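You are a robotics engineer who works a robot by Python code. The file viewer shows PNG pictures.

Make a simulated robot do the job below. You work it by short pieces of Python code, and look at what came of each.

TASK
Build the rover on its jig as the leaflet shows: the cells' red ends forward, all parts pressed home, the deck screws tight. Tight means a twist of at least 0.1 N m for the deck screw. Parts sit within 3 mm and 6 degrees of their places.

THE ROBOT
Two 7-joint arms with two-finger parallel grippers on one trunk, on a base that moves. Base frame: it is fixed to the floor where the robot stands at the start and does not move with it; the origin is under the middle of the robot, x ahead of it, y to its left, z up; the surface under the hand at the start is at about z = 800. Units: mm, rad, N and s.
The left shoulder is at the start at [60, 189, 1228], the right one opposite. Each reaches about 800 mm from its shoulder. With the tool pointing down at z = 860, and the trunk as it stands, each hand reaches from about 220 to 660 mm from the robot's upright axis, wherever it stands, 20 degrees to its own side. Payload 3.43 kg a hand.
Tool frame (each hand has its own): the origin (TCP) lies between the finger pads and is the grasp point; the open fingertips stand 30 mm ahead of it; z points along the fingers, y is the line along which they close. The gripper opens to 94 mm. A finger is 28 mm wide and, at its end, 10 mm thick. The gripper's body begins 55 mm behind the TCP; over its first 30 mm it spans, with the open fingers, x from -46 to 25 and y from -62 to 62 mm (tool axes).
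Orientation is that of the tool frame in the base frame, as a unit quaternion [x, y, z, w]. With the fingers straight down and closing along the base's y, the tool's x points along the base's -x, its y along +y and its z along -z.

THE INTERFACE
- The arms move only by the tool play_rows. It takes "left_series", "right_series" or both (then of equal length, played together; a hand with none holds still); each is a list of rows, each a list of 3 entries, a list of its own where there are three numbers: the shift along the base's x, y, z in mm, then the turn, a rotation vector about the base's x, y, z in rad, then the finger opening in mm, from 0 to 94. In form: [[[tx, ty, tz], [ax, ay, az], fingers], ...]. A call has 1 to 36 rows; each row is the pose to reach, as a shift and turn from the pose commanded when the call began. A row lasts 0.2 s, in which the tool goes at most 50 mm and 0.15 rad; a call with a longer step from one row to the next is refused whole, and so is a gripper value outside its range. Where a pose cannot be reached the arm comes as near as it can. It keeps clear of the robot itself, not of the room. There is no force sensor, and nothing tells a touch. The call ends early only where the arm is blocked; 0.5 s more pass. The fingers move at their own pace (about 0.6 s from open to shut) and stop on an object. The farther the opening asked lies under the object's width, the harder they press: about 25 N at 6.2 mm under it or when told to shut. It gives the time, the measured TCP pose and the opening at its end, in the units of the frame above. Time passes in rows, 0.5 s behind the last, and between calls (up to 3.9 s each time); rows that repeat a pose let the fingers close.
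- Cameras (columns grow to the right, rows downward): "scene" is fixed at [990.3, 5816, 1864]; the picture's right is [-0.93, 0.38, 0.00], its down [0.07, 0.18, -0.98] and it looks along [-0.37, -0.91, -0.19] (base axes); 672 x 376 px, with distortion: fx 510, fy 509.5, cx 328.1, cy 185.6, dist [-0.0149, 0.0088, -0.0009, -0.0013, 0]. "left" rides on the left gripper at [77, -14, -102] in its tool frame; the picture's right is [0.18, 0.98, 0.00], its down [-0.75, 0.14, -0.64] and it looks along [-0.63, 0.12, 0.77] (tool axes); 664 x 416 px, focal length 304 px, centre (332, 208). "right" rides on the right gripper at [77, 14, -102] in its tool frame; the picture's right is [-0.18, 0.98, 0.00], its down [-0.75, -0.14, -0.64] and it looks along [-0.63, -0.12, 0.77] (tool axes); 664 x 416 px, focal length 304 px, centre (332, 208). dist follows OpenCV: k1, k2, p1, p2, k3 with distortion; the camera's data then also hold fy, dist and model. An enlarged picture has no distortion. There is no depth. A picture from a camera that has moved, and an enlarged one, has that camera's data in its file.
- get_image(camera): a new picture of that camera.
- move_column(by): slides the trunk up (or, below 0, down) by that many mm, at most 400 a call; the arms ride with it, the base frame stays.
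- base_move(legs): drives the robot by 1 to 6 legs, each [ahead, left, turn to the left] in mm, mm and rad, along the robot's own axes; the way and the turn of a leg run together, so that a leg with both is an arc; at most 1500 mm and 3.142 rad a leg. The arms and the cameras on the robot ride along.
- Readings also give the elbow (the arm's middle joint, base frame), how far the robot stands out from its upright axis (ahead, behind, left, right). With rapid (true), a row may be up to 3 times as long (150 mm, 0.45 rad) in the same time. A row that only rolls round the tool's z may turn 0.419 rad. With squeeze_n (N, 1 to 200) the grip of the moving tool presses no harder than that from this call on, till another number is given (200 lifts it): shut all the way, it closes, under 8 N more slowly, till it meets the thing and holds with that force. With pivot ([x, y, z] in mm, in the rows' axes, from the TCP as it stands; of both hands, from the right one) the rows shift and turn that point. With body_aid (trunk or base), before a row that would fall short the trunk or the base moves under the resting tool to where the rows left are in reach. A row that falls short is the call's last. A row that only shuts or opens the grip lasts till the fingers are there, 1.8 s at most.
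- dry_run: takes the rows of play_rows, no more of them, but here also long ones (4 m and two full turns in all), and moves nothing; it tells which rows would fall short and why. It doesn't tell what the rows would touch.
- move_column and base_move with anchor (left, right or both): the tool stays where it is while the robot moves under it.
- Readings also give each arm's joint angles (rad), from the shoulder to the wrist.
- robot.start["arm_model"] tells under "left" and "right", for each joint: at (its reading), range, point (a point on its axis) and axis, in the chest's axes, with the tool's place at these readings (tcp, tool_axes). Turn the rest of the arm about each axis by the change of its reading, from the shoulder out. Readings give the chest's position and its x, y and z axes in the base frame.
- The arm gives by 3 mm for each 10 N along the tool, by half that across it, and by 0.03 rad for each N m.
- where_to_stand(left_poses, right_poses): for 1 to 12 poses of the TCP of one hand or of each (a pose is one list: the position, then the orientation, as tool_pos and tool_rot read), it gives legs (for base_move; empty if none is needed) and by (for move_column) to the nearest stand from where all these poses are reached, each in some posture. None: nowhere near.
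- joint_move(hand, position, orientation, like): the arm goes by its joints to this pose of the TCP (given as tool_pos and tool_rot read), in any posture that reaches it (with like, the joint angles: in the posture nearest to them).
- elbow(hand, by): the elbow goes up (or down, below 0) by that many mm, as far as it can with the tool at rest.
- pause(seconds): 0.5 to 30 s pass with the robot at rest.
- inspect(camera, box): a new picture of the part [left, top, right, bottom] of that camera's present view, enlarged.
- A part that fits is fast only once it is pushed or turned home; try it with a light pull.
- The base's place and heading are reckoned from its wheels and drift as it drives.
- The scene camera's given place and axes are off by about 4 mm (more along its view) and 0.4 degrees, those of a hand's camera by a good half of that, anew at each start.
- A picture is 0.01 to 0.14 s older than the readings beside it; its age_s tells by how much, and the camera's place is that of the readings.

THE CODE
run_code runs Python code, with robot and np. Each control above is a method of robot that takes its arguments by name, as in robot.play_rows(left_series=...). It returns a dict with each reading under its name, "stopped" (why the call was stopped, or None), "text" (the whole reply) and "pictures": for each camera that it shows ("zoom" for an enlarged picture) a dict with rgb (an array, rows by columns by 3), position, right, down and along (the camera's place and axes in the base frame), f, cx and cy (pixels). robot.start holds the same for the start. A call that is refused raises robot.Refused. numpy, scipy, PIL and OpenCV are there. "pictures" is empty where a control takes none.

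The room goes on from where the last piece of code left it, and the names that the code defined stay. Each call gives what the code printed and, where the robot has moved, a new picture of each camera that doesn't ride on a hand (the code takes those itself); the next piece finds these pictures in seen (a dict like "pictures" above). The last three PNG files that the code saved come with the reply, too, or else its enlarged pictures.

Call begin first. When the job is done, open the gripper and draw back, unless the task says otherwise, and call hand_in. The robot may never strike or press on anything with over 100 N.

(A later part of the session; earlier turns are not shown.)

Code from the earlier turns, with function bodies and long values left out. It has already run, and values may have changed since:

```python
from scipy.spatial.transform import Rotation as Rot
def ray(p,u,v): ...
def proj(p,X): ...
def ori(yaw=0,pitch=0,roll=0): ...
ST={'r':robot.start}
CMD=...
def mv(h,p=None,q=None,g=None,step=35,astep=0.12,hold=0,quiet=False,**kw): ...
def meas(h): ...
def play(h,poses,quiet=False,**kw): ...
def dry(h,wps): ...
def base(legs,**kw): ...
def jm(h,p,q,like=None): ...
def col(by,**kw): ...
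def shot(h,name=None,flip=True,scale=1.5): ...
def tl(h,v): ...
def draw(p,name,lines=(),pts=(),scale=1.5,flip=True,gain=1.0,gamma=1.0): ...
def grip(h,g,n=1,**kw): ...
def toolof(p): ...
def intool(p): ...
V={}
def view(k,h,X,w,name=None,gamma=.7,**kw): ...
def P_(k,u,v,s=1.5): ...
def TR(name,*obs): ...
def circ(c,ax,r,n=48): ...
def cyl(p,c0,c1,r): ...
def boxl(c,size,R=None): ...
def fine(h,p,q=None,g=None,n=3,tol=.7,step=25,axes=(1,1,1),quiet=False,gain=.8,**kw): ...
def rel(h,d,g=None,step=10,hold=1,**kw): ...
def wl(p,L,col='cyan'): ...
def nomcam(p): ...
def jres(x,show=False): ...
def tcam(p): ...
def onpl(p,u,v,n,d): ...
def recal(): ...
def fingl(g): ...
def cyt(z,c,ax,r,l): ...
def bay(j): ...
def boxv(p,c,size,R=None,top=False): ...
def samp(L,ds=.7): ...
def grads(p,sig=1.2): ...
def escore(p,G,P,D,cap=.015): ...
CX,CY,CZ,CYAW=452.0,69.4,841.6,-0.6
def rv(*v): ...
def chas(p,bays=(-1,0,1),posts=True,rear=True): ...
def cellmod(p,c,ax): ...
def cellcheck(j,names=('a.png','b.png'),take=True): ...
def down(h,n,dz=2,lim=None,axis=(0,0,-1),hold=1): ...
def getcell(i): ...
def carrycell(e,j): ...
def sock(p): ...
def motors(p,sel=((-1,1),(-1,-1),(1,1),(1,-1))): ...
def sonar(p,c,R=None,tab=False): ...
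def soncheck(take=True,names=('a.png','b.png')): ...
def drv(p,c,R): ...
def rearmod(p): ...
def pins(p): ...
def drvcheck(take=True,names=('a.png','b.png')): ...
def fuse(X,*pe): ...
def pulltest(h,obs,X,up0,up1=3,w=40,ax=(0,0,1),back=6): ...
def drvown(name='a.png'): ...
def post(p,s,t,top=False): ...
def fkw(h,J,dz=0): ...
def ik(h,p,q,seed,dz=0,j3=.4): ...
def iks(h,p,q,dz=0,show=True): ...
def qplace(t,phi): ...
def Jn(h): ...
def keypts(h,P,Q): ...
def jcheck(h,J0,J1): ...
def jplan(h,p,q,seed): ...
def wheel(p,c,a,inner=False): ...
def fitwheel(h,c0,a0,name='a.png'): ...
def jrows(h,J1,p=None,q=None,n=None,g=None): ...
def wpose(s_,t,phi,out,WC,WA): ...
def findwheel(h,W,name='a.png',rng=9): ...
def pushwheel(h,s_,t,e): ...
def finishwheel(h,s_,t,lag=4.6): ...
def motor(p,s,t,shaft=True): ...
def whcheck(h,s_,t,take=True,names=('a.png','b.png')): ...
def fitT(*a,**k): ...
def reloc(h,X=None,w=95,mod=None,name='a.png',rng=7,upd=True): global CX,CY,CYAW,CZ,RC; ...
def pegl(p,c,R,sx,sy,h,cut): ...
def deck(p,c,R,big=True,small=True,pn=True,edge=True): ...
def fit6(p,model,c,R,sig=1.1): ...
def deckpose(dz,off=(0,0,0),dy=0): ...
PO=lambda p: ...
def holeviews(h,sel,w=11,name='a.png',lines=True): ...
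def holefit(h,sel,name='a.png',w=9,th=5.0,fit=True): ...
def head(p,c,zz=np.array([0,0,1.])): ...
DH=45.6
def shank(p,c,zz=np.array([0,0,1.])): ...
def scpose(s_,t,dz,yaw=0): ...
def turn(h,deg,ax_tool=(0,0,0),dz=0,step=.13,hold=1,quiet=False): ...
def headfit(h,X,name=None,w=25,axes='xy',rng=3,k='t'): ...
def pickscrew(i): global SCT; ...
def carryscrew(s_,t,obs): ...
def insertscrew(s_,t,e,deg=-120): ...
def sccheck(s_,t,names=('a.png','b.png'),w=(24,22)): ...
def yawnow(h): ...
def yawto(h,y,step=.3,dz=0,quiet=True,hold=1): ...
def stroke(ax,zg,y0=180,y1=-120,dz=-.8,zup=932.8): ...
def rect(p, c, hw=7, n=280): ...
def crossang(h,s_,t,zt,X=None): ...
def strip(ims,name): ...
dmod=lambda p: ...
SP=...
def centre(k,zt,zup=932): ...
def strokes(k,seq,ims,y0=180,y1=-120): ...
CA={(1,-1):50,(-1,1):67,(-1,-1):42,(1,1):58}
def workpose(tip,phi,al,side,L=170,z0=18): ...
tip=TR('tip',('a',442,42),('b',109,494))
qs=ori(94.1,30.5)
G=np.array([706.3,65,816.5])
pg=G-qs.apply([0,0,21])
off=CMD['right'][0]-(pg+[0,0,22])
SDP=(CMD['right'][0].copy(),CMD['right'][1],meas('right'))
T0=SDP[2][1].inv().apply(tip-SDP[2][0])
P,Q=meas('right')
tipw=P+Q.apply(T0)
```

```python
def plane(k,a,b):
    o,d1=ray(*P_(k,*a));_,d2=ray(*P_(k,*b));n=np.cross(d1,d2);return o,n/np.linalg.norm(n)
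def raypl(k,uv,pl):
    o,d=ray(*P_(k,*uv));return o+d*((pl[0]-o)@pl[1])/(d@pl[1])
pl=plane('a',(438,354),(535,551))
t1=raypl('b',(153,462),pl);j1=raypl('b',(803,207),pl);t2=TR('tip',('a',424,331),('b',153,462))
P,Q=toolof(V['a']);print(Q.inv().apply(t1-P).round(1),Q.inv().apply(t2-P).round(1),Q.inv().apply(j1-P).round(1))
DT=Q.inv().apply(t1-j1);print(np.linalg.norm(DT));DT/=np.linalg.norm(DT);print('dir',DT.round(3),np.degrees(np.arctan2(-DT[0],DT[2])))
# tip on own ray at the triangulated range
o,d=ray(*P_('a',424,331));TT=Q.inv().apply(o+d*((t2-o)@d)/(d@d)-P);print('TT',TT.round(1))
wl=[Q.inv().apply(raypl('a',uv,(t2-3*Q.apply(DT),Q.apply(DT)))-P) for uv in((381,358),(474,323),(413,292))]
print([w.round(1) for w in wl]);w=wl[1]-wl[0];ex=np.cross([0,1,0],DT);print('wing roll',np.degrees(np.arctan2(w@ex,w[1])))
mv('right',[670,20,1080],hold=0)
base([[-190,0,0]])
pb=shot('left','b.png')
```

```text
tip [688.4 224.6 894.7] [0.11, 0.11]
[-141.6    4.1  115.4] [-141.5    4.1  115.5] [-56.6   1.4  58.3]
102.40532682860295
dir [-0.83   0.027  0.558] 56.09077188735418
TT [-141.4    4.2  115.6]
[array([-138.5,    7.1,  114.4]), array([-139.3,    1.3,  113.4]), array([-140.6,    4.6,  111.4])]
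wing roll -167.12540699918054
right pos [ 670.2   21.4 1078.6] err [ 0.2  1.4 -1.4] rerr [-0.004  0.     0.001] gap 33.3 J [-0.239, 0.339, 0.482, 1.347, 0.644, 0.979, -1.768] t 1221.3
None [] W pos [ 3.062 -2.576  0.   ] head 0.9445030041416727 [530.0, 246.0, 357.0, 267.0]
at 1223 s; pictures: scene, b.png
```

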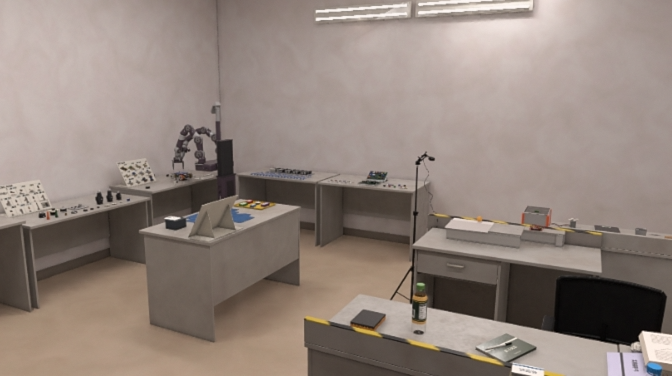

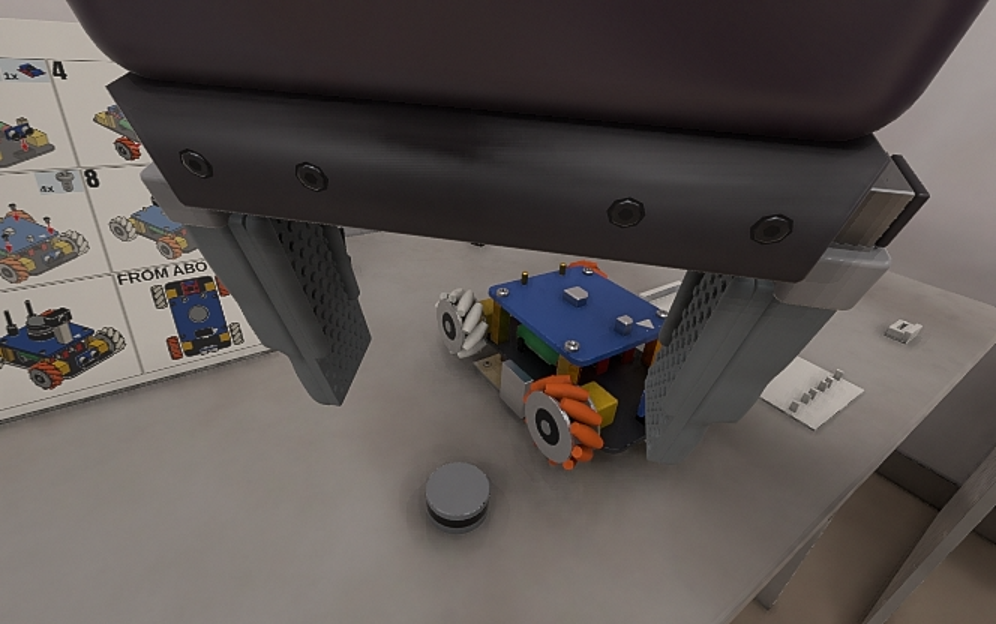

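```python
ex=np.cross([0,1,0],DT);ex/=np.linalg.norm(ex);ey=np.cross(DT,ex)
WG=np.cos(np.radians(10))*ey+np.sin(np.radians(10))*ex   # wing direction in tool
def qwork(phi):
    q=ori(phi+180,-56);v=q.apply(DT);ax=np.cross(v,[0,0,-1]);return Rot.from_rotvec(ax/np.linalg.norm(ax)*np.arcsin(np.linalg.norm(ax)))*q
def wpose(tip,phi):
    q=qwork(phi);return np.array(tip,float)-q.apply(TT),q
w=qwork(0).apply(WG);WO=np.degrees(np.arctan2(w[1],w[0]));print('wing az at phi0',WO,WO%90)
for br,seed in(('pos',[-.4,.4,.4,1.8,2,.6,.4]),('neg',[-.4,.4,.4,1.8,-1.2,-.7,-2.6])):
  for bx,by,dz in((0,0,0),(-50,0,0),(-50,100,0),(-50,200,0)):
    print(br,'bx',bx,'by',by,'dz',dz)
    for k in SP:
      out=[]
      for phi in range(95,15,-10):
        p,q=wpose(np.r_[SP[k],889]-[bx,by,0],phi)
        J,e,er=ik('right',p,q,seed,dz)
        out.append(f'{phi}:'+('--' if e>1 or er>.01 else '%.1f/%.1f/%.2f/%.1f'%tuple(J[3:])))
      print('  ',k,' '.join(out))
```

```text
wing az at phi0 -79.99879676512352 10.001203234876485
pos bx 0 by 0 dz 0
   (-1, 1) 95:-- 85:1.9/1.6/0.87/0.7 75:2.0/1.8/0.76/0.6 65:2.1/2.1/0.68/0.5 55:2.2/2.5/0.62/0.3 45:1.8/2.9/0.41/0.2 35:-- 25:--
   (-1, -1) 95:-- 85:-- 75:2.1/1.6/0.90/0.6 65:2.2/1.8/0.82/0.5 55:2.3/2.2/0.76/0.4 45:2.4/2.5/0.72/0.2 35:2.1/2.9/0.54/0.2 25:--
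   (1, -1) 95:-- 85:-- 75:1.7/1.4/0.93/0.8 65:1.8/1.6/0.81/0.7 55:2.0/1.9/0.71/0.6 45:2.0/2.3/0.62/0.5 35:2.1/2.7/0.57/0.3 25:--
   (1, 1) 95:-- 85:1.5/1.3/0.93/1.0 75:1.6/1.5/0.79/0.9 65:1.7/1.8/0.66/0.8 55:1.8/2.2/0.55/0.6 45:1.9/2.6/0.47/0.4 35:1.1/2.9/0.09/0.3 25:1.9/0.5/-0.46/2.9
pos bx -50 by 0 dz 0
   (-1, 1) 95:-- 85:1.7/1.4/0.90/0.9 75:1.8/1.7/0.77/0.8 65:1.9/2.0/0.66/0.6 55:2.0/2.3/0.58/0.5 45:2.0/2.8/0.52/0.2 35:-- 25:--
   (-1, -1) 95:-- 85:-- 75:1.9/1.5/0.91/0.7 65:2.0/1.7/0.81/0.6 55:2.1/2.0/0.72/0.5 45:2.2/2.4/0.66/0.4 35:2.2/2.8/0.63/0.2 25:--
   (1, -1) 95:-- 85:-- 75:1.5/1.3/0.96/1.0 65:1.6/1.5/0.82/0.9 55:1.7/1.8/0.69/0.8 45:1.8/2.1/0.58/0.6 35:1.9/2.5/0.50/0.4 25:1.4/2.9/0.25/0.3
   (1, 1) 95:-- 85:-- 75:1.4/1.4/0.82/1.1 65:1.5/1.6/0.67/1.0 55:1.6/1.9/0.53/0.8 45:1.7/2.3/0.41/0.6 35:1.6/2.9/0.31/0.2 25:1.7/0.4/-0.36/2.9
pos bx -50 by 100 dz 0
   (-1, 1) 95:-- 85:-- 75:1.9/1.5/0.92/0.7 65:2.0/1.7/0.81/0.6 55:2.1/2.0/0.73/0.5 45:2.2/2.4/0.66/0.4 35:2.2/2.8/0.63/0.2 25:--
   (-1, -1) 95:-- 85:-- 75:-- 65:2.0/1.4/0.96/0.6 55:2.1/1.7/0.86/0.6 45:2.2/2.0/0.79/0.5 35:2.3/2.3/0.73/0.3 25:2.4/2.7/0.70/0.2
   (1, -1) 95:-- 85:-- 75:-- 65:1.8/1.4/0.96/0.8 55:1.7/1.5/0.84/0.8 45:1.9/1.8/0.72/0.7 35:2.0/2.1/0.62/0.6 25:2.0/2.5/0.56/0.4
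   (1, 1) 95:-- 85:-- 75:1.6/1.3/0.96/0.9 65:1.6/1.5/0.82/0.9 55:1.7/1.8/0.69/0.8 45:1.8/2.1/0.58/0.6 35:1.9/2.5/0.49/0.4 25:1.4/2.9/0.26/0.3
pos bx -50 by 200 dz 0
   (-1, 1) 95:-- 85:-- 75:-- 65:2.0/1.4/0.96/0.6 55:2.1/1.7/0.87/0.6 45:2.2/2.0/0.79/0.5 35:2.3/2.3/0.73/0.3 25:2.4/2.7/0.70/0.2
   (-1, -1) 95:-- 85:-- 75:-- 65:-- 55:-- 45:2.1/1.6/0.91/0.6 35:2.2/1.8/0.83/0.5 25:2.3/2.2/0.77/0.4
   (1, -1) 95:-- 85:-- 75:-- 65:-- 55:-- 45:1.8/1.5/0.86/0.8 35:1.9/1.8/0.75/0.7 25:2.0/2.1/0.65/0.6
   (1, 1) 95:-- 85:-- 75:-- 65:1.8/1.4/0.96/0.8 55:1.7/1.5/0.84/0.8 45:1.9/1.8/0.72/0.7 35:2.0/2.1/0.62/0.6 25:2.0/2.5/0.55/0.4
neg bx 0 by 0 dz 0
   (-1, 1) 95:1.7/-1.8/-0.99/-2.3 85:1.9/-1.6/-0.87/-2.4 75:2.0/-1.3/-0.76/-2.5 65:2.1/-1.0/-0.68/-2.7 55:2.2/-0.6/-0.62/-2.8 45:2.1/-0.2/-0.55/-3.0 35:-- 25:--
   (-1, -1) 95:1.8/-2.0/-1.11/-2.4 85:2.0/-1.8/-1.00/-2.5 75:2.1/-1.6/-0.90/-2.6 65:2.2/-1.3/-0.82/-2.7 55:2.3/-1.0/-0.76/-2.8 45:2.4/-0.6/-0.72/-2.9 35:2.2/-0.2/-0.60/-3.0 25:--
   (1, -1) 95:1.4/-2.1/-1.22/-2.2 85:1.6/-1.9/-1.07/-2.3 75:1.7/-1.7/-0.93/-2.3 65:1.8/-1.5/-0.81/-2.4 55:2.0/-1.2/-0.71/-2.5 45:2.0/-0.9/-0.62/-2.7 35:2.1/-0.5/-0.57/-2.9 25:--
   (1, 1) 95:1.3/-2.0/-1.09/-2.1 85:1.5/-1.8/-0.93/-2.2 75:1.6/-1.6/-0.79/-2.2 65:1.7/-1.3/-0.66/-2.4 55:1.8/-1.0/-0.55/-2.5 45:1.9/-0.6/-0.47/-2.8 35:1.3/-0.1/-0.21/-3.0 25:--
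neg bx -50 by 0 dz 0
   (-1, 1) 95:1.5/-1.9/-1.04/-2.2 85:1.7/-1.7/-0.90/-2.3 75:1.8/-1.5/-0.77/-2.4 65:1.9/-1.2/-0.66/-2.5 55:2.0/-0.8/-0.58/-2.7 45:2.0/-0.4/-0.52/-2.9 35:-- 25:--
   (-1, -1) 95:1.6/-2.0/-1.16/-2.3 85:1.7/-1.9/-1.03/-2.4 75:1.9/-1.7/-0.91/-2.4 65:2.0/-1.4/-0.81/-2.5 55:2.1/-1.1/-0.72/-2.6 45:2.2/-0.8/-0.66/-2.8 35:2.2/-0.4/-0.63/-3.0 25:--
   (1, -1) 95:1.1/-2.1/-1.30/-2.1 85:1.3/-2.0/-1.12/-2.1 75:1.5/-1.8/-0.96/-2.2 65:1.6/-1.6/-0.82/-2.2 55:1.7/-1.4/-0.69/-2.3 45:1.8/-1.1/-0.58/-2.5 35:1.9/-0.6/-0.50/-2.7 25:1.8/-0.2/-0.43/-3.0
   (1, 1) 95:1.0/-2.0/-1.18/-1.9 85:1.2/-1.9/-0.99/-2.0 75:1.4/-1.7/-0.82/-2.1 65:1.5/-1.5/-0.67/-2.2 55:1.6/-1.2/-0.53/-2.3 45:1.7/-0.8/-0.41/-2.6 35:1.7/-0.2/-0.35/-2.9 25:1.7/-2.8/0.36/-0.2
neg bx -50 by 100 dz 0
   (-1, 1) 95:1.6/-2.0/-1.17/-2.3 85:1.7/-1.9/-1.04/-2.4 75:1.9/-1.7/-0.92/-2.4 65:2.0/-1.4/-0.81/-2.5 55:2.1/-1.1/-0.73/-2.6 45:2.2/-0.8/-0.66/-2.8 35:2.2/-0.4/-0.63/-3.0 25:--
   (-1, -1) 95:1.6/-2.2/-1.31/-2.4 85:1.7/-2.0/-1.18/-2.4 75:1.9/-1.9/-1.06/-2.5 65:2.0/-1.7/-0.96/-2.5 55:2.1/-1.5/-0.86/-2.6 45:2.2/-1.2/-0.79/-2.7 35:2.3/-0.8/-0.73/-2.8 25:2.4/-0.4/-0.70/-3.0
   (1, -1) 95:1.0/-2.2/-1.45/-2.2 85:1.2/-2.1/-1.28/-2.2 75:1.4/-2.0/-1.12/-2.2 65:1.6/-1.8/-0.97/-2.3 55:1.7/-1.6/-0.84/-2.3 45:1.9/-1.3/-0.72/-2.4 35:2.0/-1.0/-0.62/-2.6 25:2.0/-0.6/-0.56/-2.8
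   (1, 1) 95:1.1/-2.1/-1.30/-2.1 85:1.3/-2.0/-1.13/-2.1 75:1.5/-1.8/-0.97/-2.2 65:1.6/-1.6/-0.82/-2.2 55:1.7/-1.4/-0.69/-2.3 45:1.8/-1.1/-0.58/-2.5 35:1.9/-0.6/-0.49/-2.7 25:1.9/-0.2/-0.44/-3.0
neg bx -50 by 200 dz 0
   (-1, 1) 95:1.5/-2.2/-1.31/-2.4 85:1.7/-2.1/-1.19/-2.4 75:1.8/-1.9/-1.07/-2.4 65:2.0/-1.7/-0.96/-2.5 55:2.1/-1.5/-0.87/-2.6 45:2.2/-1.2/-0.79/-2.7 35:2.3/-0.8/-0.73/-2.8 25:2.4/-0.5/-0.70/-2.9
   (-1, -1) 95:1.4/-2.3/-1.47/-2.4 85:1.6/-2.2/-1.35/-2.4 75:1.7/-2.1/-1.23/-2.4 65:1.9/-2.0/-1.11/-2.5 55:2.0/-1.8/-1.00/-2.5 45:2.1/-1.6/-0.91/-2.6 35:2.2/-1.3/-0.83/-2.7 25:2.3/-1.0/-0.77/-2.8
   (1, -1) 95:0.8/-2.3/-1.64/-2.2 85:1.1/-2.2/-1.46/-2.2 75:1.3/-2.1/-1.29/-2.2 65:1.5/-2.0/-1.14/-2.2 55:1.6/-1.8/-1.00/-2.3 45:1.8/-1.6/-0.86/-2.3 35:1.9/-1.4/-0.75/-2.4 25:2.0/-1.1/-0.65/-2.6
   (1, 1) 95:1.0/-2.2/-1.45/-2.2 85:1.2/-2.1/-1.28/-2.2 75:1.4/-2.0/-1.12/-2.2 65:1.6/-1.8/-0.97/-2.3 55:1.7/-1.6/-0.84/-2.3 45:1.9/-1.4/-0.72/-2.4 35:2.0/-1.0/-0.62/-2.6 25:2.0/-0.6/-0.55/-2.8
at 1223 s; pictures: none, as the robot has not moved
```

```python
for br,seed,bx,by,dz,o in(('pos',[-.4,.4,.4,1.8,2,.6,.4],-40,260,0,0),('neg',[-.4,.4,.4,1.8,-1.2,-.7,-2.6],-40,280,0,0),('neg',[-.4,.4,.4,1.2,-2,-1.4,-2.2],0,0,0,90),('neg',[-.4,.4,.4,1.2,-2,-1.4,-2.2],40,-60,0,90)):
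    print(br,'bx',bx,'by',by,'dz',dz)
    for k in SP:
      out=[]
      for dphi in(15,0,-15,-30,-40):
        phi=CA[k]-10+o+dphi
        p,q=wpose(np.r_[SP[k],889]-[bx,by,0],phi)
        J,e,er=ik('right',p,q,seed,dz)
        out.append(f'{phi}:'+('--' if e>1 or er>.01 else '%.1f/%.1f/%.1f/%.1f/%.2f/%.1f'%tuple(J[1:])))
      print('  ',k,' '.join(out))
for p,q in(((400,230,930),ori(-65,30)),((360,200,930),ori(-45,30)),((330,130,935),ori(-25,30))):
    J,e,er=ik('left',np.array(p)-[-40,270,0],q,Jn('left'));print(p,J.round(2),round(e,1),round(er,3))
```

```text
pos bx -40 by 260 dz 0
   (-1, 1) 72:-- 57:0.4/0.1/2.3/1.5/0.96/0.5 42:0.1/0.4/2.2/1.8/0.85/0.5 27:0.1/0.4/2.4/2.3/0.76/0.3 17:0.0/0.4/2.4/2.7/0.74/0.2
   (-1, -1) 47:-- 32:0.2/0.4/2.2/1.7/0.88/0.5 17:0.1/0.4/2.4/2.1/0.79/0.4 2:0.0/0.4/2.5/2.7/0.74/0.2 -8:--
   (1, -1) 55:-- 40:0.4/0.4/1.8/1.5/0.90/0.8 25:0.3/0.4/1.9/1.9/0.73/0.6 10:0.2/0.4/2.1/2.4/0.61/0.4 0:0.2/0.4/2.1/2.8/0.57/0.2
   (1, 1) 63:-- 48:0.3/0.4/1.8/1.6/0.85/0.8 33:0.3/0.4/2.0/2.0/0.69/0.6 18:0.2/0.4/2.1/2.5/0.59/0.3 8:-0.3/1.2/1.6/2.9/0.33/0.2
neg bx -40 by 280 dz 0
   (-1, 1) 72:0.3/0.4/1.8/-2.0/-1.16/-2.5 57:0.2/0.4/2.0/-1.8/-1.00/-2.5 42:0.1/0.4/2.2/-1.4/-0.87/-2.6 27:0.1/0.4/2.4/-1.0/-0.78/-2.8 17:0.0/0.4/2.4/-0.6/-0.74/-2.9
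   (-1, -1) 47:0.3/0.4/2.0/-1.9/-1.04/-2.5 32:0.2/0.4/2.1/-1.5/-0.90/-2.6 17:0.1/0.4/2.3/-1.1/-0.80/-2.7 2:0.0/0.4/2.4/-0.6/-0.74/-2.9 -8:-0.3/0.8/2.2/-0.2/-0.57/-3.0
   (1, -1) 55:0.5/0.4/1.5/-2.0/-1.13/-2.2 40:0.4/0.4/1.7/-1.7/-0.92/-2.3 25:0.3/0.4/1.9/-1.4/-0.75/-2.5 10:0.2/0.4/2.0/-0.9/-0.62/-2.7 0:0.2/0.4/2.1/-0.5/-0.57/-2.9
   (1, 1) 63:0.5/0.4/1.6/-1.9/-1.07/-2.3 48:0.4/0.4/1.8/-1.6/-0.88/-2.4 33:0.3/0.4/2.0/-1.2/-0.71/-2.5 18:0.2/0.4/2.1/-0.7/-0.60/-2.8 8:0.2/0.4/2.1/-0.3/-0.56/-3.0
neg bx 0 by 0 dz 0
   (-1, 1) 162:1.3/-0.2/0.7/-2.5/-2.01/-2.3 147:0.9/0.4/0.7/-2.4/-1.78/-2.3 132:0.7/0.4/1.1/-2.3/-1.52/-2.3 117:0.6/0.4/1.4/-2.1/-1.29/-2.3 107:0.5/0.4/1.5/-2.0/-1.15/-2.3
   (-1, -1) 137:0.7/0.4/1.2/-2.4/-1.64/-2.4 122:0.5/0.4/1.4/-2.3/-1.44/-2.4 107:0.4/0.4/1.6/-2.1/-1.25/-2.4 92:0.3/0.4/1.9/-1.9/-1.08/-2.5 82:0.2/0.4/2.0/-1.7/-0.97/-2.5
   (1, -1) 145:-- 130:1.0/0.4/0.5/-2.4/-1.84/-2.2 115:0.8/0.4/1.0/-2.3/-1.54/-2.2 100:0.6/0.4/1.3/-2.1/-1.29/-2.2 90:0.5/0.4/1.5/-2.0/-1.14/-2.2
   (1, 1) 153:-- 138:-- 123:1.0/0.4/0.5/-2.2/-1.64/-2.0 108:0.7/0.4/1.0/-2.1/-1.32/-2.1 98:0.6/0.4/1.2/-2.0/-1.15/-2.1
neg bx 40 by -60 dz 0
   (-1, 1) 162:1.1/0.4/0.3/-2.4/-2.01/-2.1 147:0.8/0.4/0.8/-2.3/-1.67/-2.2 132:0.7/0.4/1.2/-2.2/-1.41/-2.2 117:0.5/0.4/1.4/-2.0/-1.17/-2.2 107:0.4/0.4/1.6/-1.9/-1.03/-2.3
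   (-1, -1) 137:0.6/0.4/1.3/-2.3/-1.51/-2.4 122:0.5/0.4/1.6/-2.2/-1.32/-2.4 107:0.4/0.4/1.8/-2.0/-1.13/-2.4 92:0.3/0.4/2.0/-1.7/-0.97/-2.5 82:0.2/0.4/2.1/-1.5/-0.87/-2.6
   (1, -1) 145:1.1/0.4/0.3/-2.4/-1.98/-2.2 130:0.8/0.4/0.9/-2.3/-1.65/-2.2 115:0.6/0.4/1.2/-2.2/-1.39/-2.2 100:0.5/0.4/1.5/-2.0/-1.16/-2.3 90:0.4/0.4/1.6/-1.9/-1.02/-2.3
   (1, 1) 153:-- 138:1.3/0.1/0.2/-2.2/-1.89/-1.8 123:0.9/0.4/0.8/-2.2/-1.48/-2.0 108:0.7/0.4/1.1/-2.0/-1.19/-2.1 98:0.6/0.4/1.3/-1.9/-1.02/-2.1
(400, 230, 930) [-0.4   0.55  0.4   1.82  1.65  0.35 -2.33] 0.0 0.0
(360, 200, 930) [-0.62  0.5   0.4   1.98  2.8   0.27 -2.97] 0.0 0.0
(330, 130, 935) [-0.94  0.53  0.4   1.84  1.17 -0.26 -0.73] 0.0 0.0
at 1223 s; pictures: none, as the robot has not moved
```

```python
mv('right',[470,-190,1090],ori(80,30))
pw,qw=wpose([490,-214,960],45);print(pw)
Jw=jplan('right',pw,qw,[-.9,.4,.4,1.8,-1.5,-.9,-2.5])
J0=Jn('right')
for t in np.linspace(0,1,9):
    P,Q,pts=fkw('right',J0+(Jw-J0)*t);print(P.round(0),(P+Q.apply(TT)).round(0))
```

```text
STOPPED None ['right hand out of reach, approached as far as the arm can: row 6 (row 6: joint 3, 6 at its end (1 is at the shoulder); short by 12.0 mm and 0.017 rad)']
right pos [ 471.8 -150.1 1086.1] err [ 1.8 39.9 -3.9] rerr [-0.003 -0.01   0.046] gap 33.3 J [0.169, 0.36, 0.168, 1.756, 0.648, 0.972, -2.007] t 1225.0
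[ 478.406 -226.486 1141.869]
J [ 0.52  0.1   0.4   1.88 -1.85 -0.99 -2.18] 0.0 0.0
sweep min [ 384. -415. 1016.] max [ 618. -114. 1306.]
[ 471. -148. 1086.] [ 490.   31. 1056.]
[ 484. -226. 1066.] [496. -66. 979.]
[ 504. -294. 1071.] [ 512. -166.  940.]
[ 530. -338. 1093.] [ 539. -248.  934.]
[ 554. -353. 1121.] [ 568. -297.  948.]
[ 567. -340. 1144.] [ 589. -309.  965.]
[ 562. -306. 1155.] [ 589. -290.  975.]
[ 533. -264. 1153.] [ 557. -252.  972.]
[ 478. -226. 1142.] [ 490. -214.  960.]
at 1225 s; pictures: scene
```

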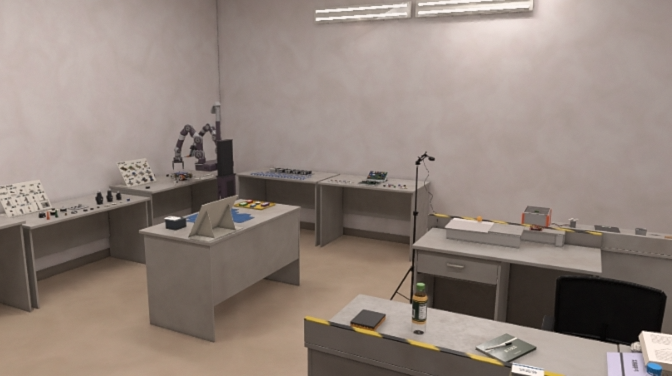

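```python
jm('right',pw,qw,like=Jw)
P,Q=meas('right');print(P+Q.apply(TT),ST['r']['chest position'])
za=view('a','right',P+Q.apply(TT),30,'a.png');pa=shot('right','b.png')
```

```text
Traceback (most recent call last):
  File "code159", line 1, in <module>
    jm('right',pw,qw,like=Jw)
    ~~^^^^^^^^^^^^^^^^^^^^^^^
  File "code20", line 14, in jm
    r=robot.joint_move(hand=h,position=[float(a) for a in toB(p)],orientation=[float(a) for a in (RW*q).as_quat()],**kw);ST['r']=r
Refused: it found no way there; nothing moved
at 1225 s; pictures: scene
```

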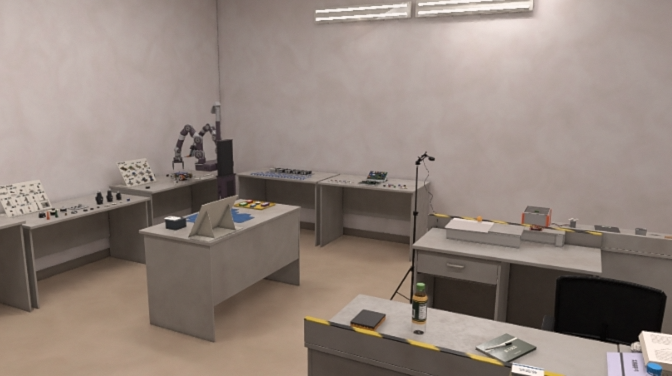

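```python
J0=Jn('right')
for t in(.3,.7,1):
    Jt=J0+(Jw-J0)*t;P,Q,_=fkw('right',Jt)
    if t==1:P,Q=pw,qw
    print(t,Jt.round(2))
    jm('right',P,Q,like=Jt)
P,Q=meas('right');print(P+Q.apply(TT),ST['r']['chest position'])
za=view('a','right',P+Q.apply(TT),30,'a.png');pa=shot('right','b.png')
```

```text
0.3 [ 0.27  0.28  0.24  1.79 -0.1   0.38 -2.06]
None []
right pos [ 515.7 -315.  1078.3] err [ 1.2 -0.   0.3] rerr [-0.001 -0.     0.001] gap 33.0 J [0.271, 0.279, 0.232, 1.805, -0.106, 0.38, -2.054] t 1227.0
0.7 [ 0.41  0.18  0.33  1.84 -1.1  -0.4  -2.13]
Traceback (most recent call last):
  File "code160", line 6, in <module>
    jm('right',P,Q,like=Jt)
    ~~^^^^^^^^^^^^^^^^^^^^^
  File "code20", line 14, in jm
    r=robot.joint_move(hand=h,position=[float(a) for a in toB(p)],orientation=[float(a) for a in (RW*q).as_quat()],**kw);ST['r']=r
Refused: it found no way there; nothing moved
at 1227 s; pictures: scene
```

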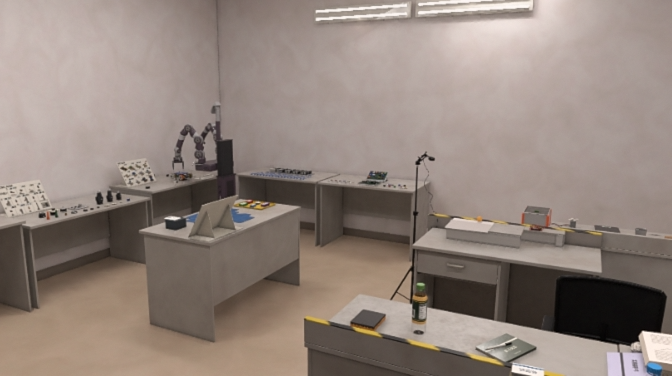

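```python
J1=Jn('right')
wps=[fkw('right',J1+(Jw-J1)*t)[:2] for t in np.linspace(0,1,17)[1:]]
try: r=dry('right',wps)
except Exception as e: print(e)
try: r=dry('right',[(pw,qw)])
except Exception as e: print(e)
```

```text
every row is in reach
right hand would fall short: row 1 (row 1: joint 2, 7 at its end (1 is at the shoulder); short by 85.0 mm and 1.449 rad; another posture of the arm reaches the last pose; with body_aid the robot looks for a place from which the rows are in reach)
at 1227 s; pictures: scene
```

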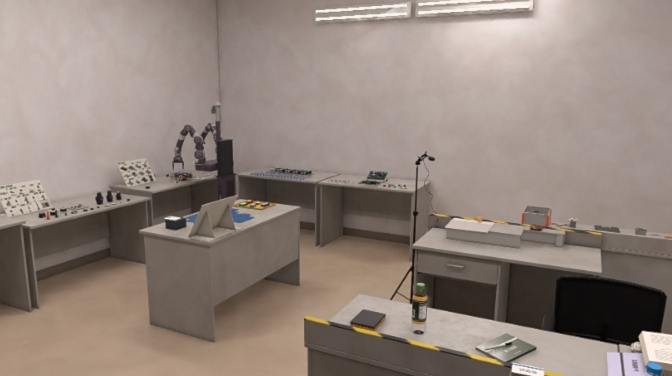

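```python
ok=jrows('right',Jw,pw,qw)
mv('right',hold=2)
P,Q=meas('right');print(P+Q.apply(TT),ST['r']['chest position'])
za=view('a','right',P+Q.apply(TT),30,'a.png');pa=shot('right','b.png')
```

```text
right pos [ 477.4 -227.2 1141.7] err [-1.  -0.7 -0.2] rerr [0.003 0.004 0.001] gap 32.9 J [0.517, 0.236, 0.136, 2.046, -1.824, -0.976, -2.224] t 1231.2
right pos [ 477.6 -227.3 1141.6] err [-0.8 -0.8 -0.3] rerr [0.002 0.003 0.   ] gap 32.8 J [0.515, 0.234, 0.138, 2.047, -1.822, -0.974, -2.224] t 1231.9
[ 488.6   -214.438  959.723] [3.2, -6.1, 1145.9]
at 1232 s; pictures: scene, a.png, b.png
```

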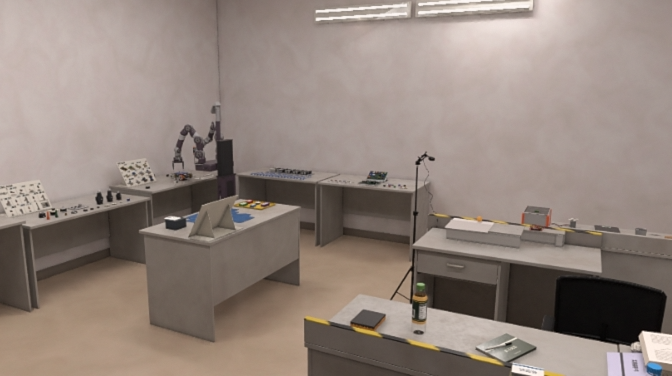

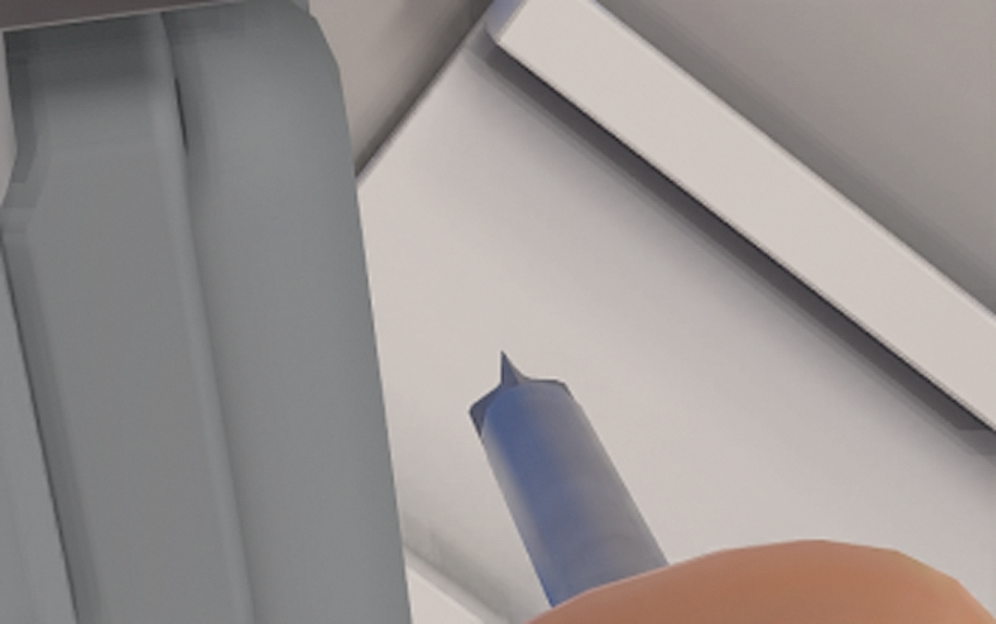

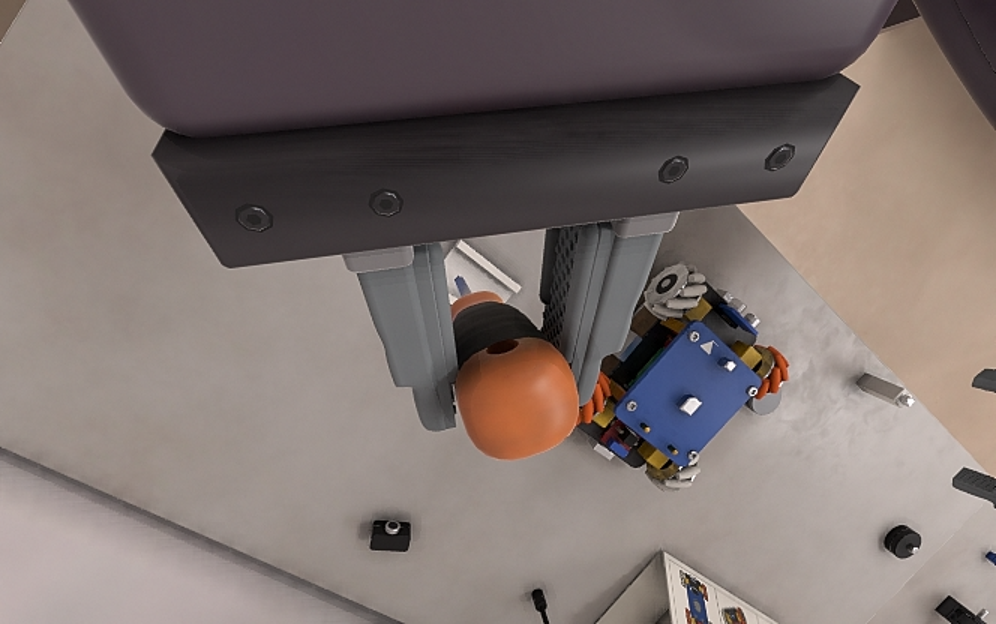

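```python
def tipfrom(k,w1,w2,w3=None):
    global TT
    P,Q=toolof(V[k]);c=(np.array(w1)+np.array(w2))/2;o,d=ray(*P_(k,*c));pl=(P+Q.apply(TT-3*DT),Q.apply(DT))
    X=raypl(k,c,pl);T=Q.inv().apply(X-P)+3*DT;a=Q.inv().apply(raypl(k,w1,pl)-raypl(k,w2,pl));s='roll %.1f'%np.degrees(np.arctan2(a@ex,a@ey))
    if w3 is not None:
        b=Q.inv().apply(raypl(k,w3,pl)-X);s+=' roll3 %.1f'%np.degrees(np.arctan2(b@ey,-b@ex))
    print('tip',T.round(1),'was',TT.round(1),s);TT=T
tipfrom('a',(469,410),(566,383),(503,351))
base([[-40,0,0],[0,280,0]])
mv('left',[340,400,990],ori(-60,22),quiet=True)
mv('left',[400,240,945],ori(-68,32),hold=2)
pb=shot('left','b.png');pa=shot('right','a.png')
```

```text
tip [-139.3    2.4  118.7] was [-141.4    4.2  115.6] roll 7.6 roll3 9.9
None [] W pos [-41.305 273.406   0.   ] head 0.6007283270631785 [511.0, 241.0, 358.0, 406.0]
left pos [399.6 238.6 945.1] err [-0.4 -1.4  0.1] rerr [0.001 0.003 0.004] gap 94.0 J [-0.37, 0.368, 0.658, 1.66, 1.435, 0.403, -2.168] t 1238.6
at 1239 s; pictures: scene, b.png, a.png
```

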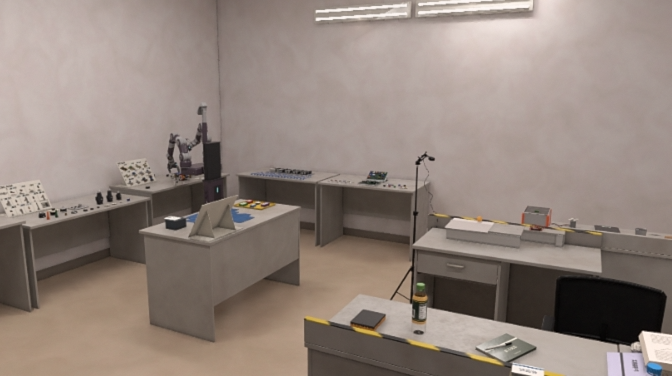

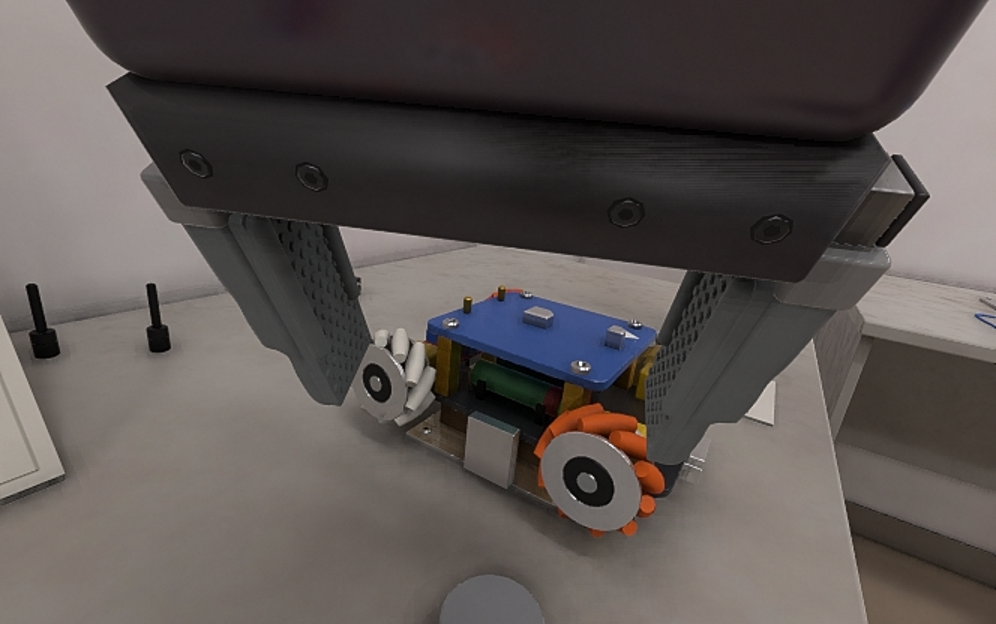

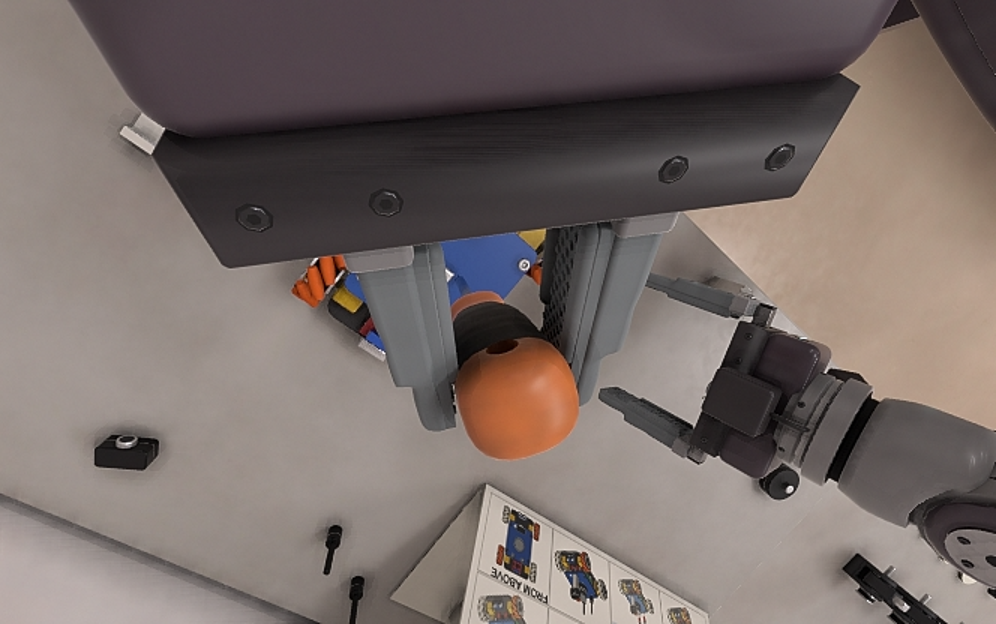

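```python
GT=np.array([0,-.4,20.3]);DT=(TT-GT)/np.linalg.norm(TT-GT);print(DT)
ex=np.cross([0,1,0],DT);ex/=np.linalg.norm(ex);ey=np.cross(DT,ex)
ZH=CZ+DH+4
for k in SP:
    z,c=headfit('left',np.r_[SP[k],ZH],None,w=22,rng=7);print(k,c.round(1),SP[k].round(1))
k=(-1,1);PHI=60
p,q=wpose(np.r_[SP[k],ZH+35],PHI);mv('right',p,q,quiet=True)
p,q=wpose(np.r_[SP[k],ZH+12],PHI);mv('right',p,q,step=10,hold=2)
za=view('a','right',np.r_[SP[k],ZH],25,'a.png');zb=view('b','left',np.r_[SP[k],ZH+8],25,'b.png')
```

```text
[-0.817  0.016  0.577]
(-1, 1) [411.6 118.7 891.2] [409.7 116.7]
(-1, -1) [408.5  20.  891.2] [407.8  19.2]
(1, -1) [498.9  17.3 891.2] [498.1  16.8]
(1, 1) [502.  115.9 891.2] [499.5 116.2]
right pos [ 403.2  100.7 1084.6] err [ 1.3 -1.4 -0.9] rerr [0.006 0.    0.001] gap 32.8 J [0.431, 0.293, 0.236, 2.073, -1.845, -1.011, -2.475] t 1241.2
at 1241 s; pictures: scene, a.png, b.png
```

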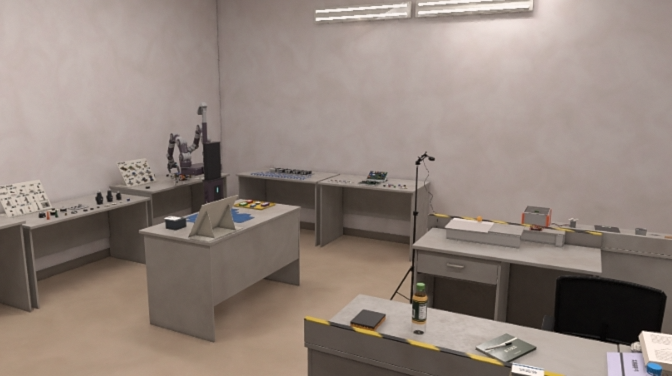

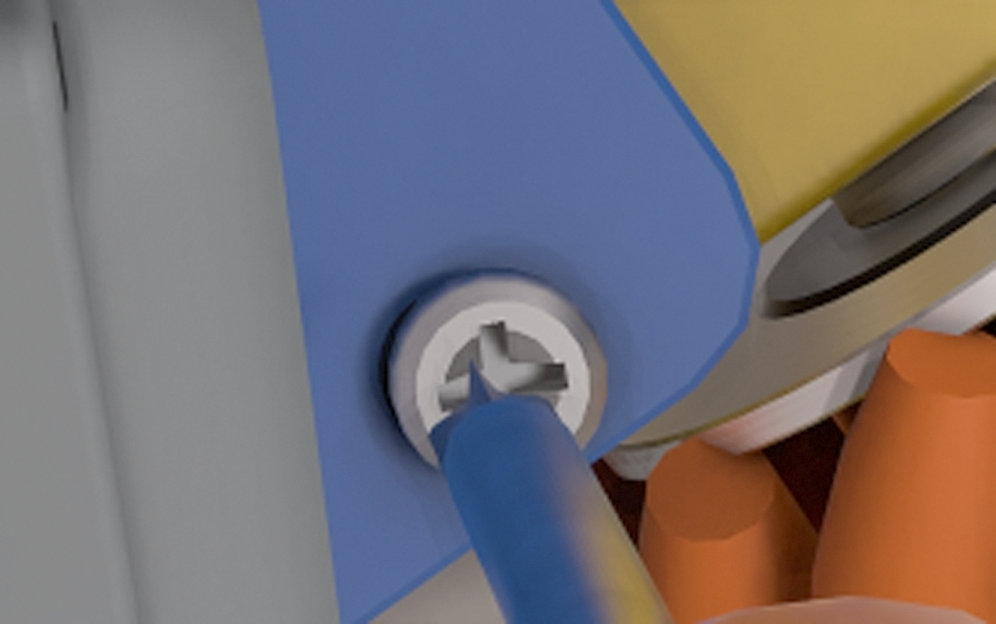

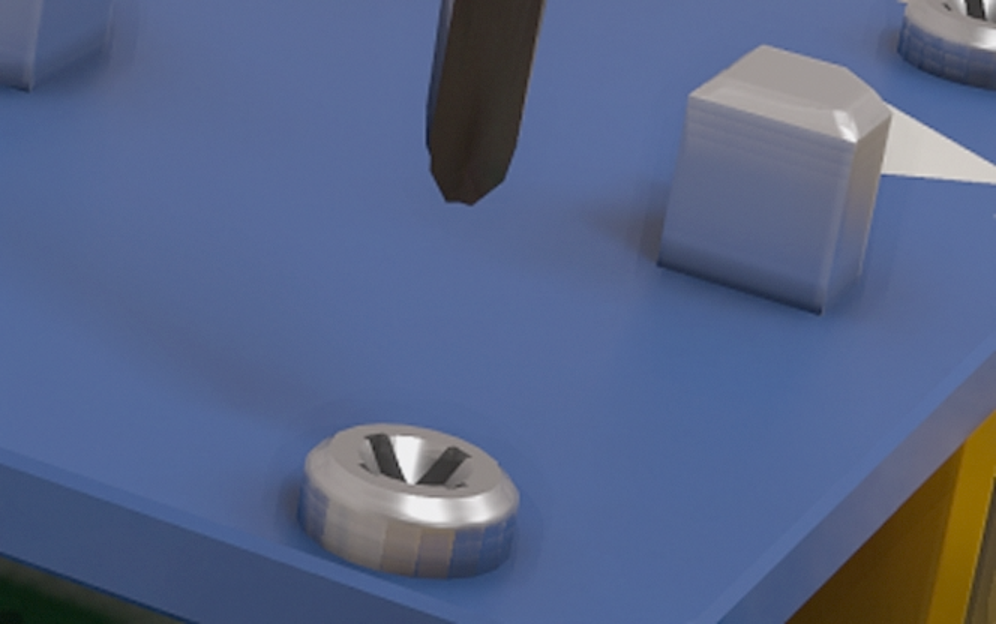

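```python
def tiperr(w1,w2,ha,tb,hb):
    tipfrom('a',w1,w2)
    P,Q=toolof(V['a']);ta=np.array([996,624])-proj(V['a'],P+Q.apply(TT))*1.5
    t=TR('tip',('a',*ta),('b',*tb));h=TR('head',('a',*ha),('b',*hb));e=t-h;print('tip-head',e.round(1),'model tip',(P+Q.apply(TT)).round(1));return e
e=tiperr((429,433),(551,403),(503,383),(460,203),(415,460))
def both(k,w=20):
    za=view('a','right',np.r_[SP[k],ZH],25,'a.png');zb=view('b','left',np.r_[SP[k]+[1.5,1.5],ZH+5],w,'b.png')
rel('right',[-e[0],-e[1],2.5-e[2]],step=4,hold=2)
both(k)
```

```text
tip [-139.3    1.9  118.8] was [-139.3    2.4  118.7] roll 6.0
tip [412.6 117.  904.6] [0.29, 0.29]
head [411.7 119.2 891.3] [0.15, 0.15]
tip-head [ 0.8 -2.2 13.2] model tip [412.8 117.1 904.4]
right pos [ 402.5  103.3 1074.1] err [ 1.4 -0.9 -0.7] rerr [ 0.003 -0.     0.   ] gap 32.8 J [0.428, 0.307, 0.257, 2.077, -1.817, -0.998, -2.519] t 1242.5
at 1242 s; pictures: scene, a.png, b.png
```

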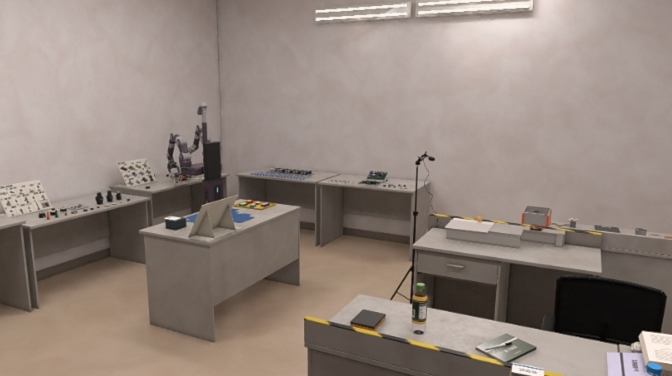

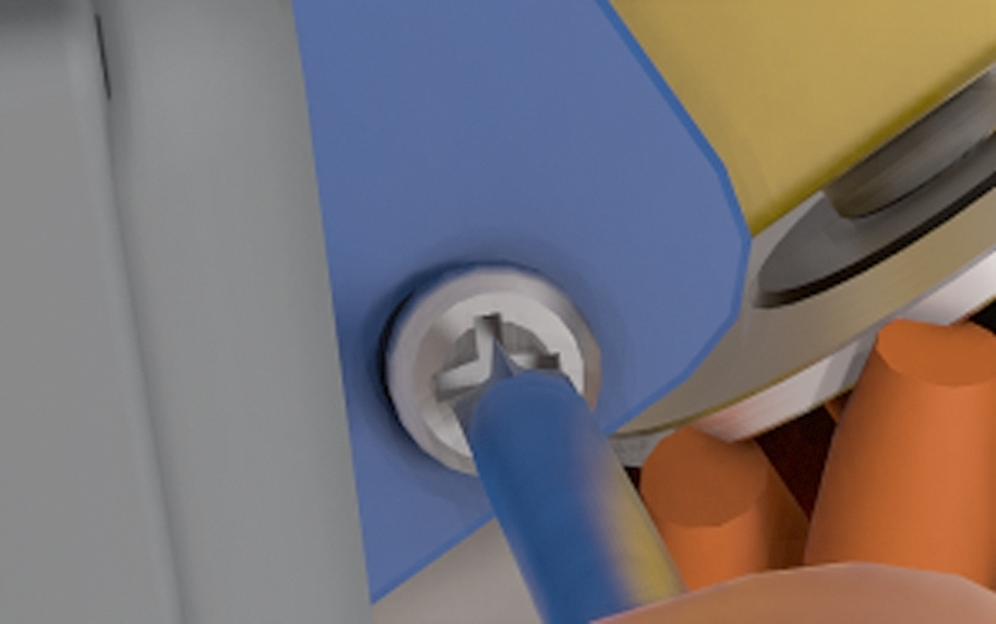

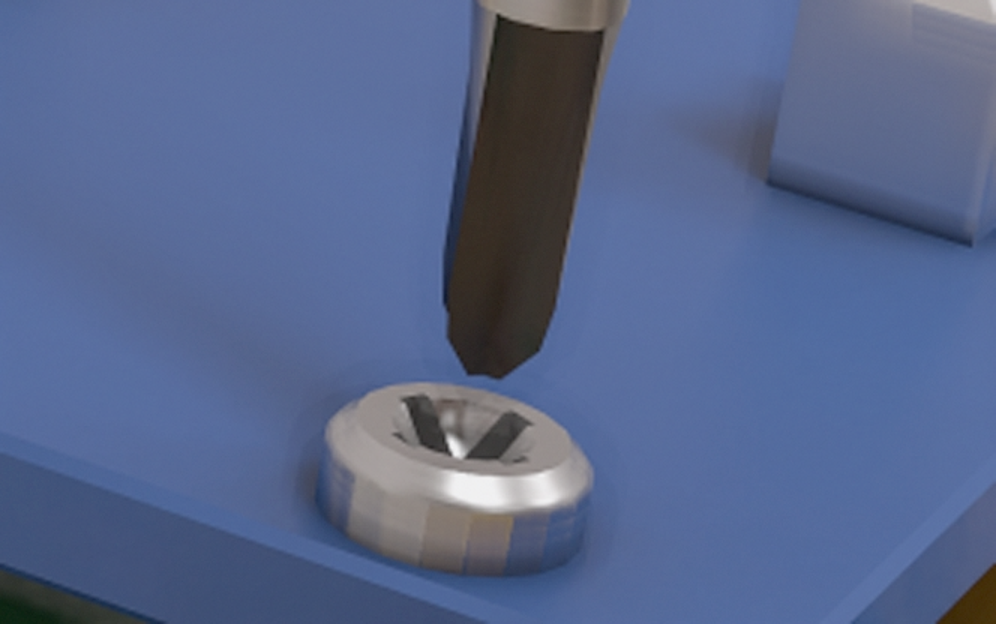

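```python
e=tiperr((452,405),(574,377),(497,374),(483,376),(461,429))
def tipcmd(): return CMD['right'][0]+CMD['right'][1].apply(TT)
def swing(dphi,dz=0,hold=1,quiet=False,step=.035):
    global PHI
    t=tipcmd();p0,q0,g=CMD['right'];n=max(1,int(np.ceil(abs(np.radians(dphi))/step)));ps=[]
    for i in range(1,n+1):
        q=Rot.from_euler('z',dphi*i/n,degrees=True)*q0;ps.append((t+[0,0,dz*i/n]-q.apply(TT),q,g))
    PHI+=dphi;ok=play('right',ps+[ps[-1]]*hold,quiet=True);P,Q=meas('right')
    if not quiet:print('phi',PHI,'tip',(P+Q.apply(TT)).round(1),'tcp err',(P-CMD['right'][0]).round(1),'rerr',(Q*CMD['right'][1].inv()).as_rotvec().round(3),'gap',ST['r']['right_finger_gap'],Jn('right')[4:])
    return ok
rel('right',[-.8*e[0],-.8*e[1],0],hold=0,quiet=True);swing(-3)
for i in range(5):
    swing(0,-1.5)
both(k)
```

```text
tip [-139.3    1.7  118.8] was [-139.3    1.9  118.8] roll 5.1
tip [411.3 119.4 893.8] [0.19, 0.19]
head [411.7 119.2 891.2] [0.08, 0.08]
tip-head [-0.4  0.1  2.6] model tip [411.4 119.3 894.4]
phi 57 tip [409.  118.4 894. ] tcp err [-0.  -0.3  1.5] rerr [-0.002 -0.002  0.001] gap 32.8 [-1.763 -0.963 -2.529]
phi 57 tip [410.4 117.7 890.7] tcp err [ 1.3 -1.  -0.3] rerr [-0.002 -0.002  0.001] gap 32.8 [-1.758 -0.963 -2.538]
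phi 57 tip [409.6 118.9 889.6] tcp err [ 0.3 -0.1  0.1] rerr [-0.001 -0.003  0.001] gap 32.8 [-1.754 -0.962 -2.545]
phi 57 tip [410.4 118.8 888.5] tcp err [ 0.7 -0.6  0.5] rerr [ 0.001 -0.006  0.002] gap 32.8 [-1.749 -0.965 -2.555]
phi 57 tip [409.8 118.8 887.6] tcp err [ 0.2 -1.2  1. ] rerr [ 0.005 -0.005  0.002] gap 32.8 [-1.745 -0.965 -2.56 ]
phi 57 tip [409.5 118.  887.4] tcp err [-0.  -1.4  2.4] rerr [ 0.001 -0.005  0.001] gap 32.8 [-1.745 -0.967 -2.562]
at 1247 s; pictures: scene, a.png, b.png
```

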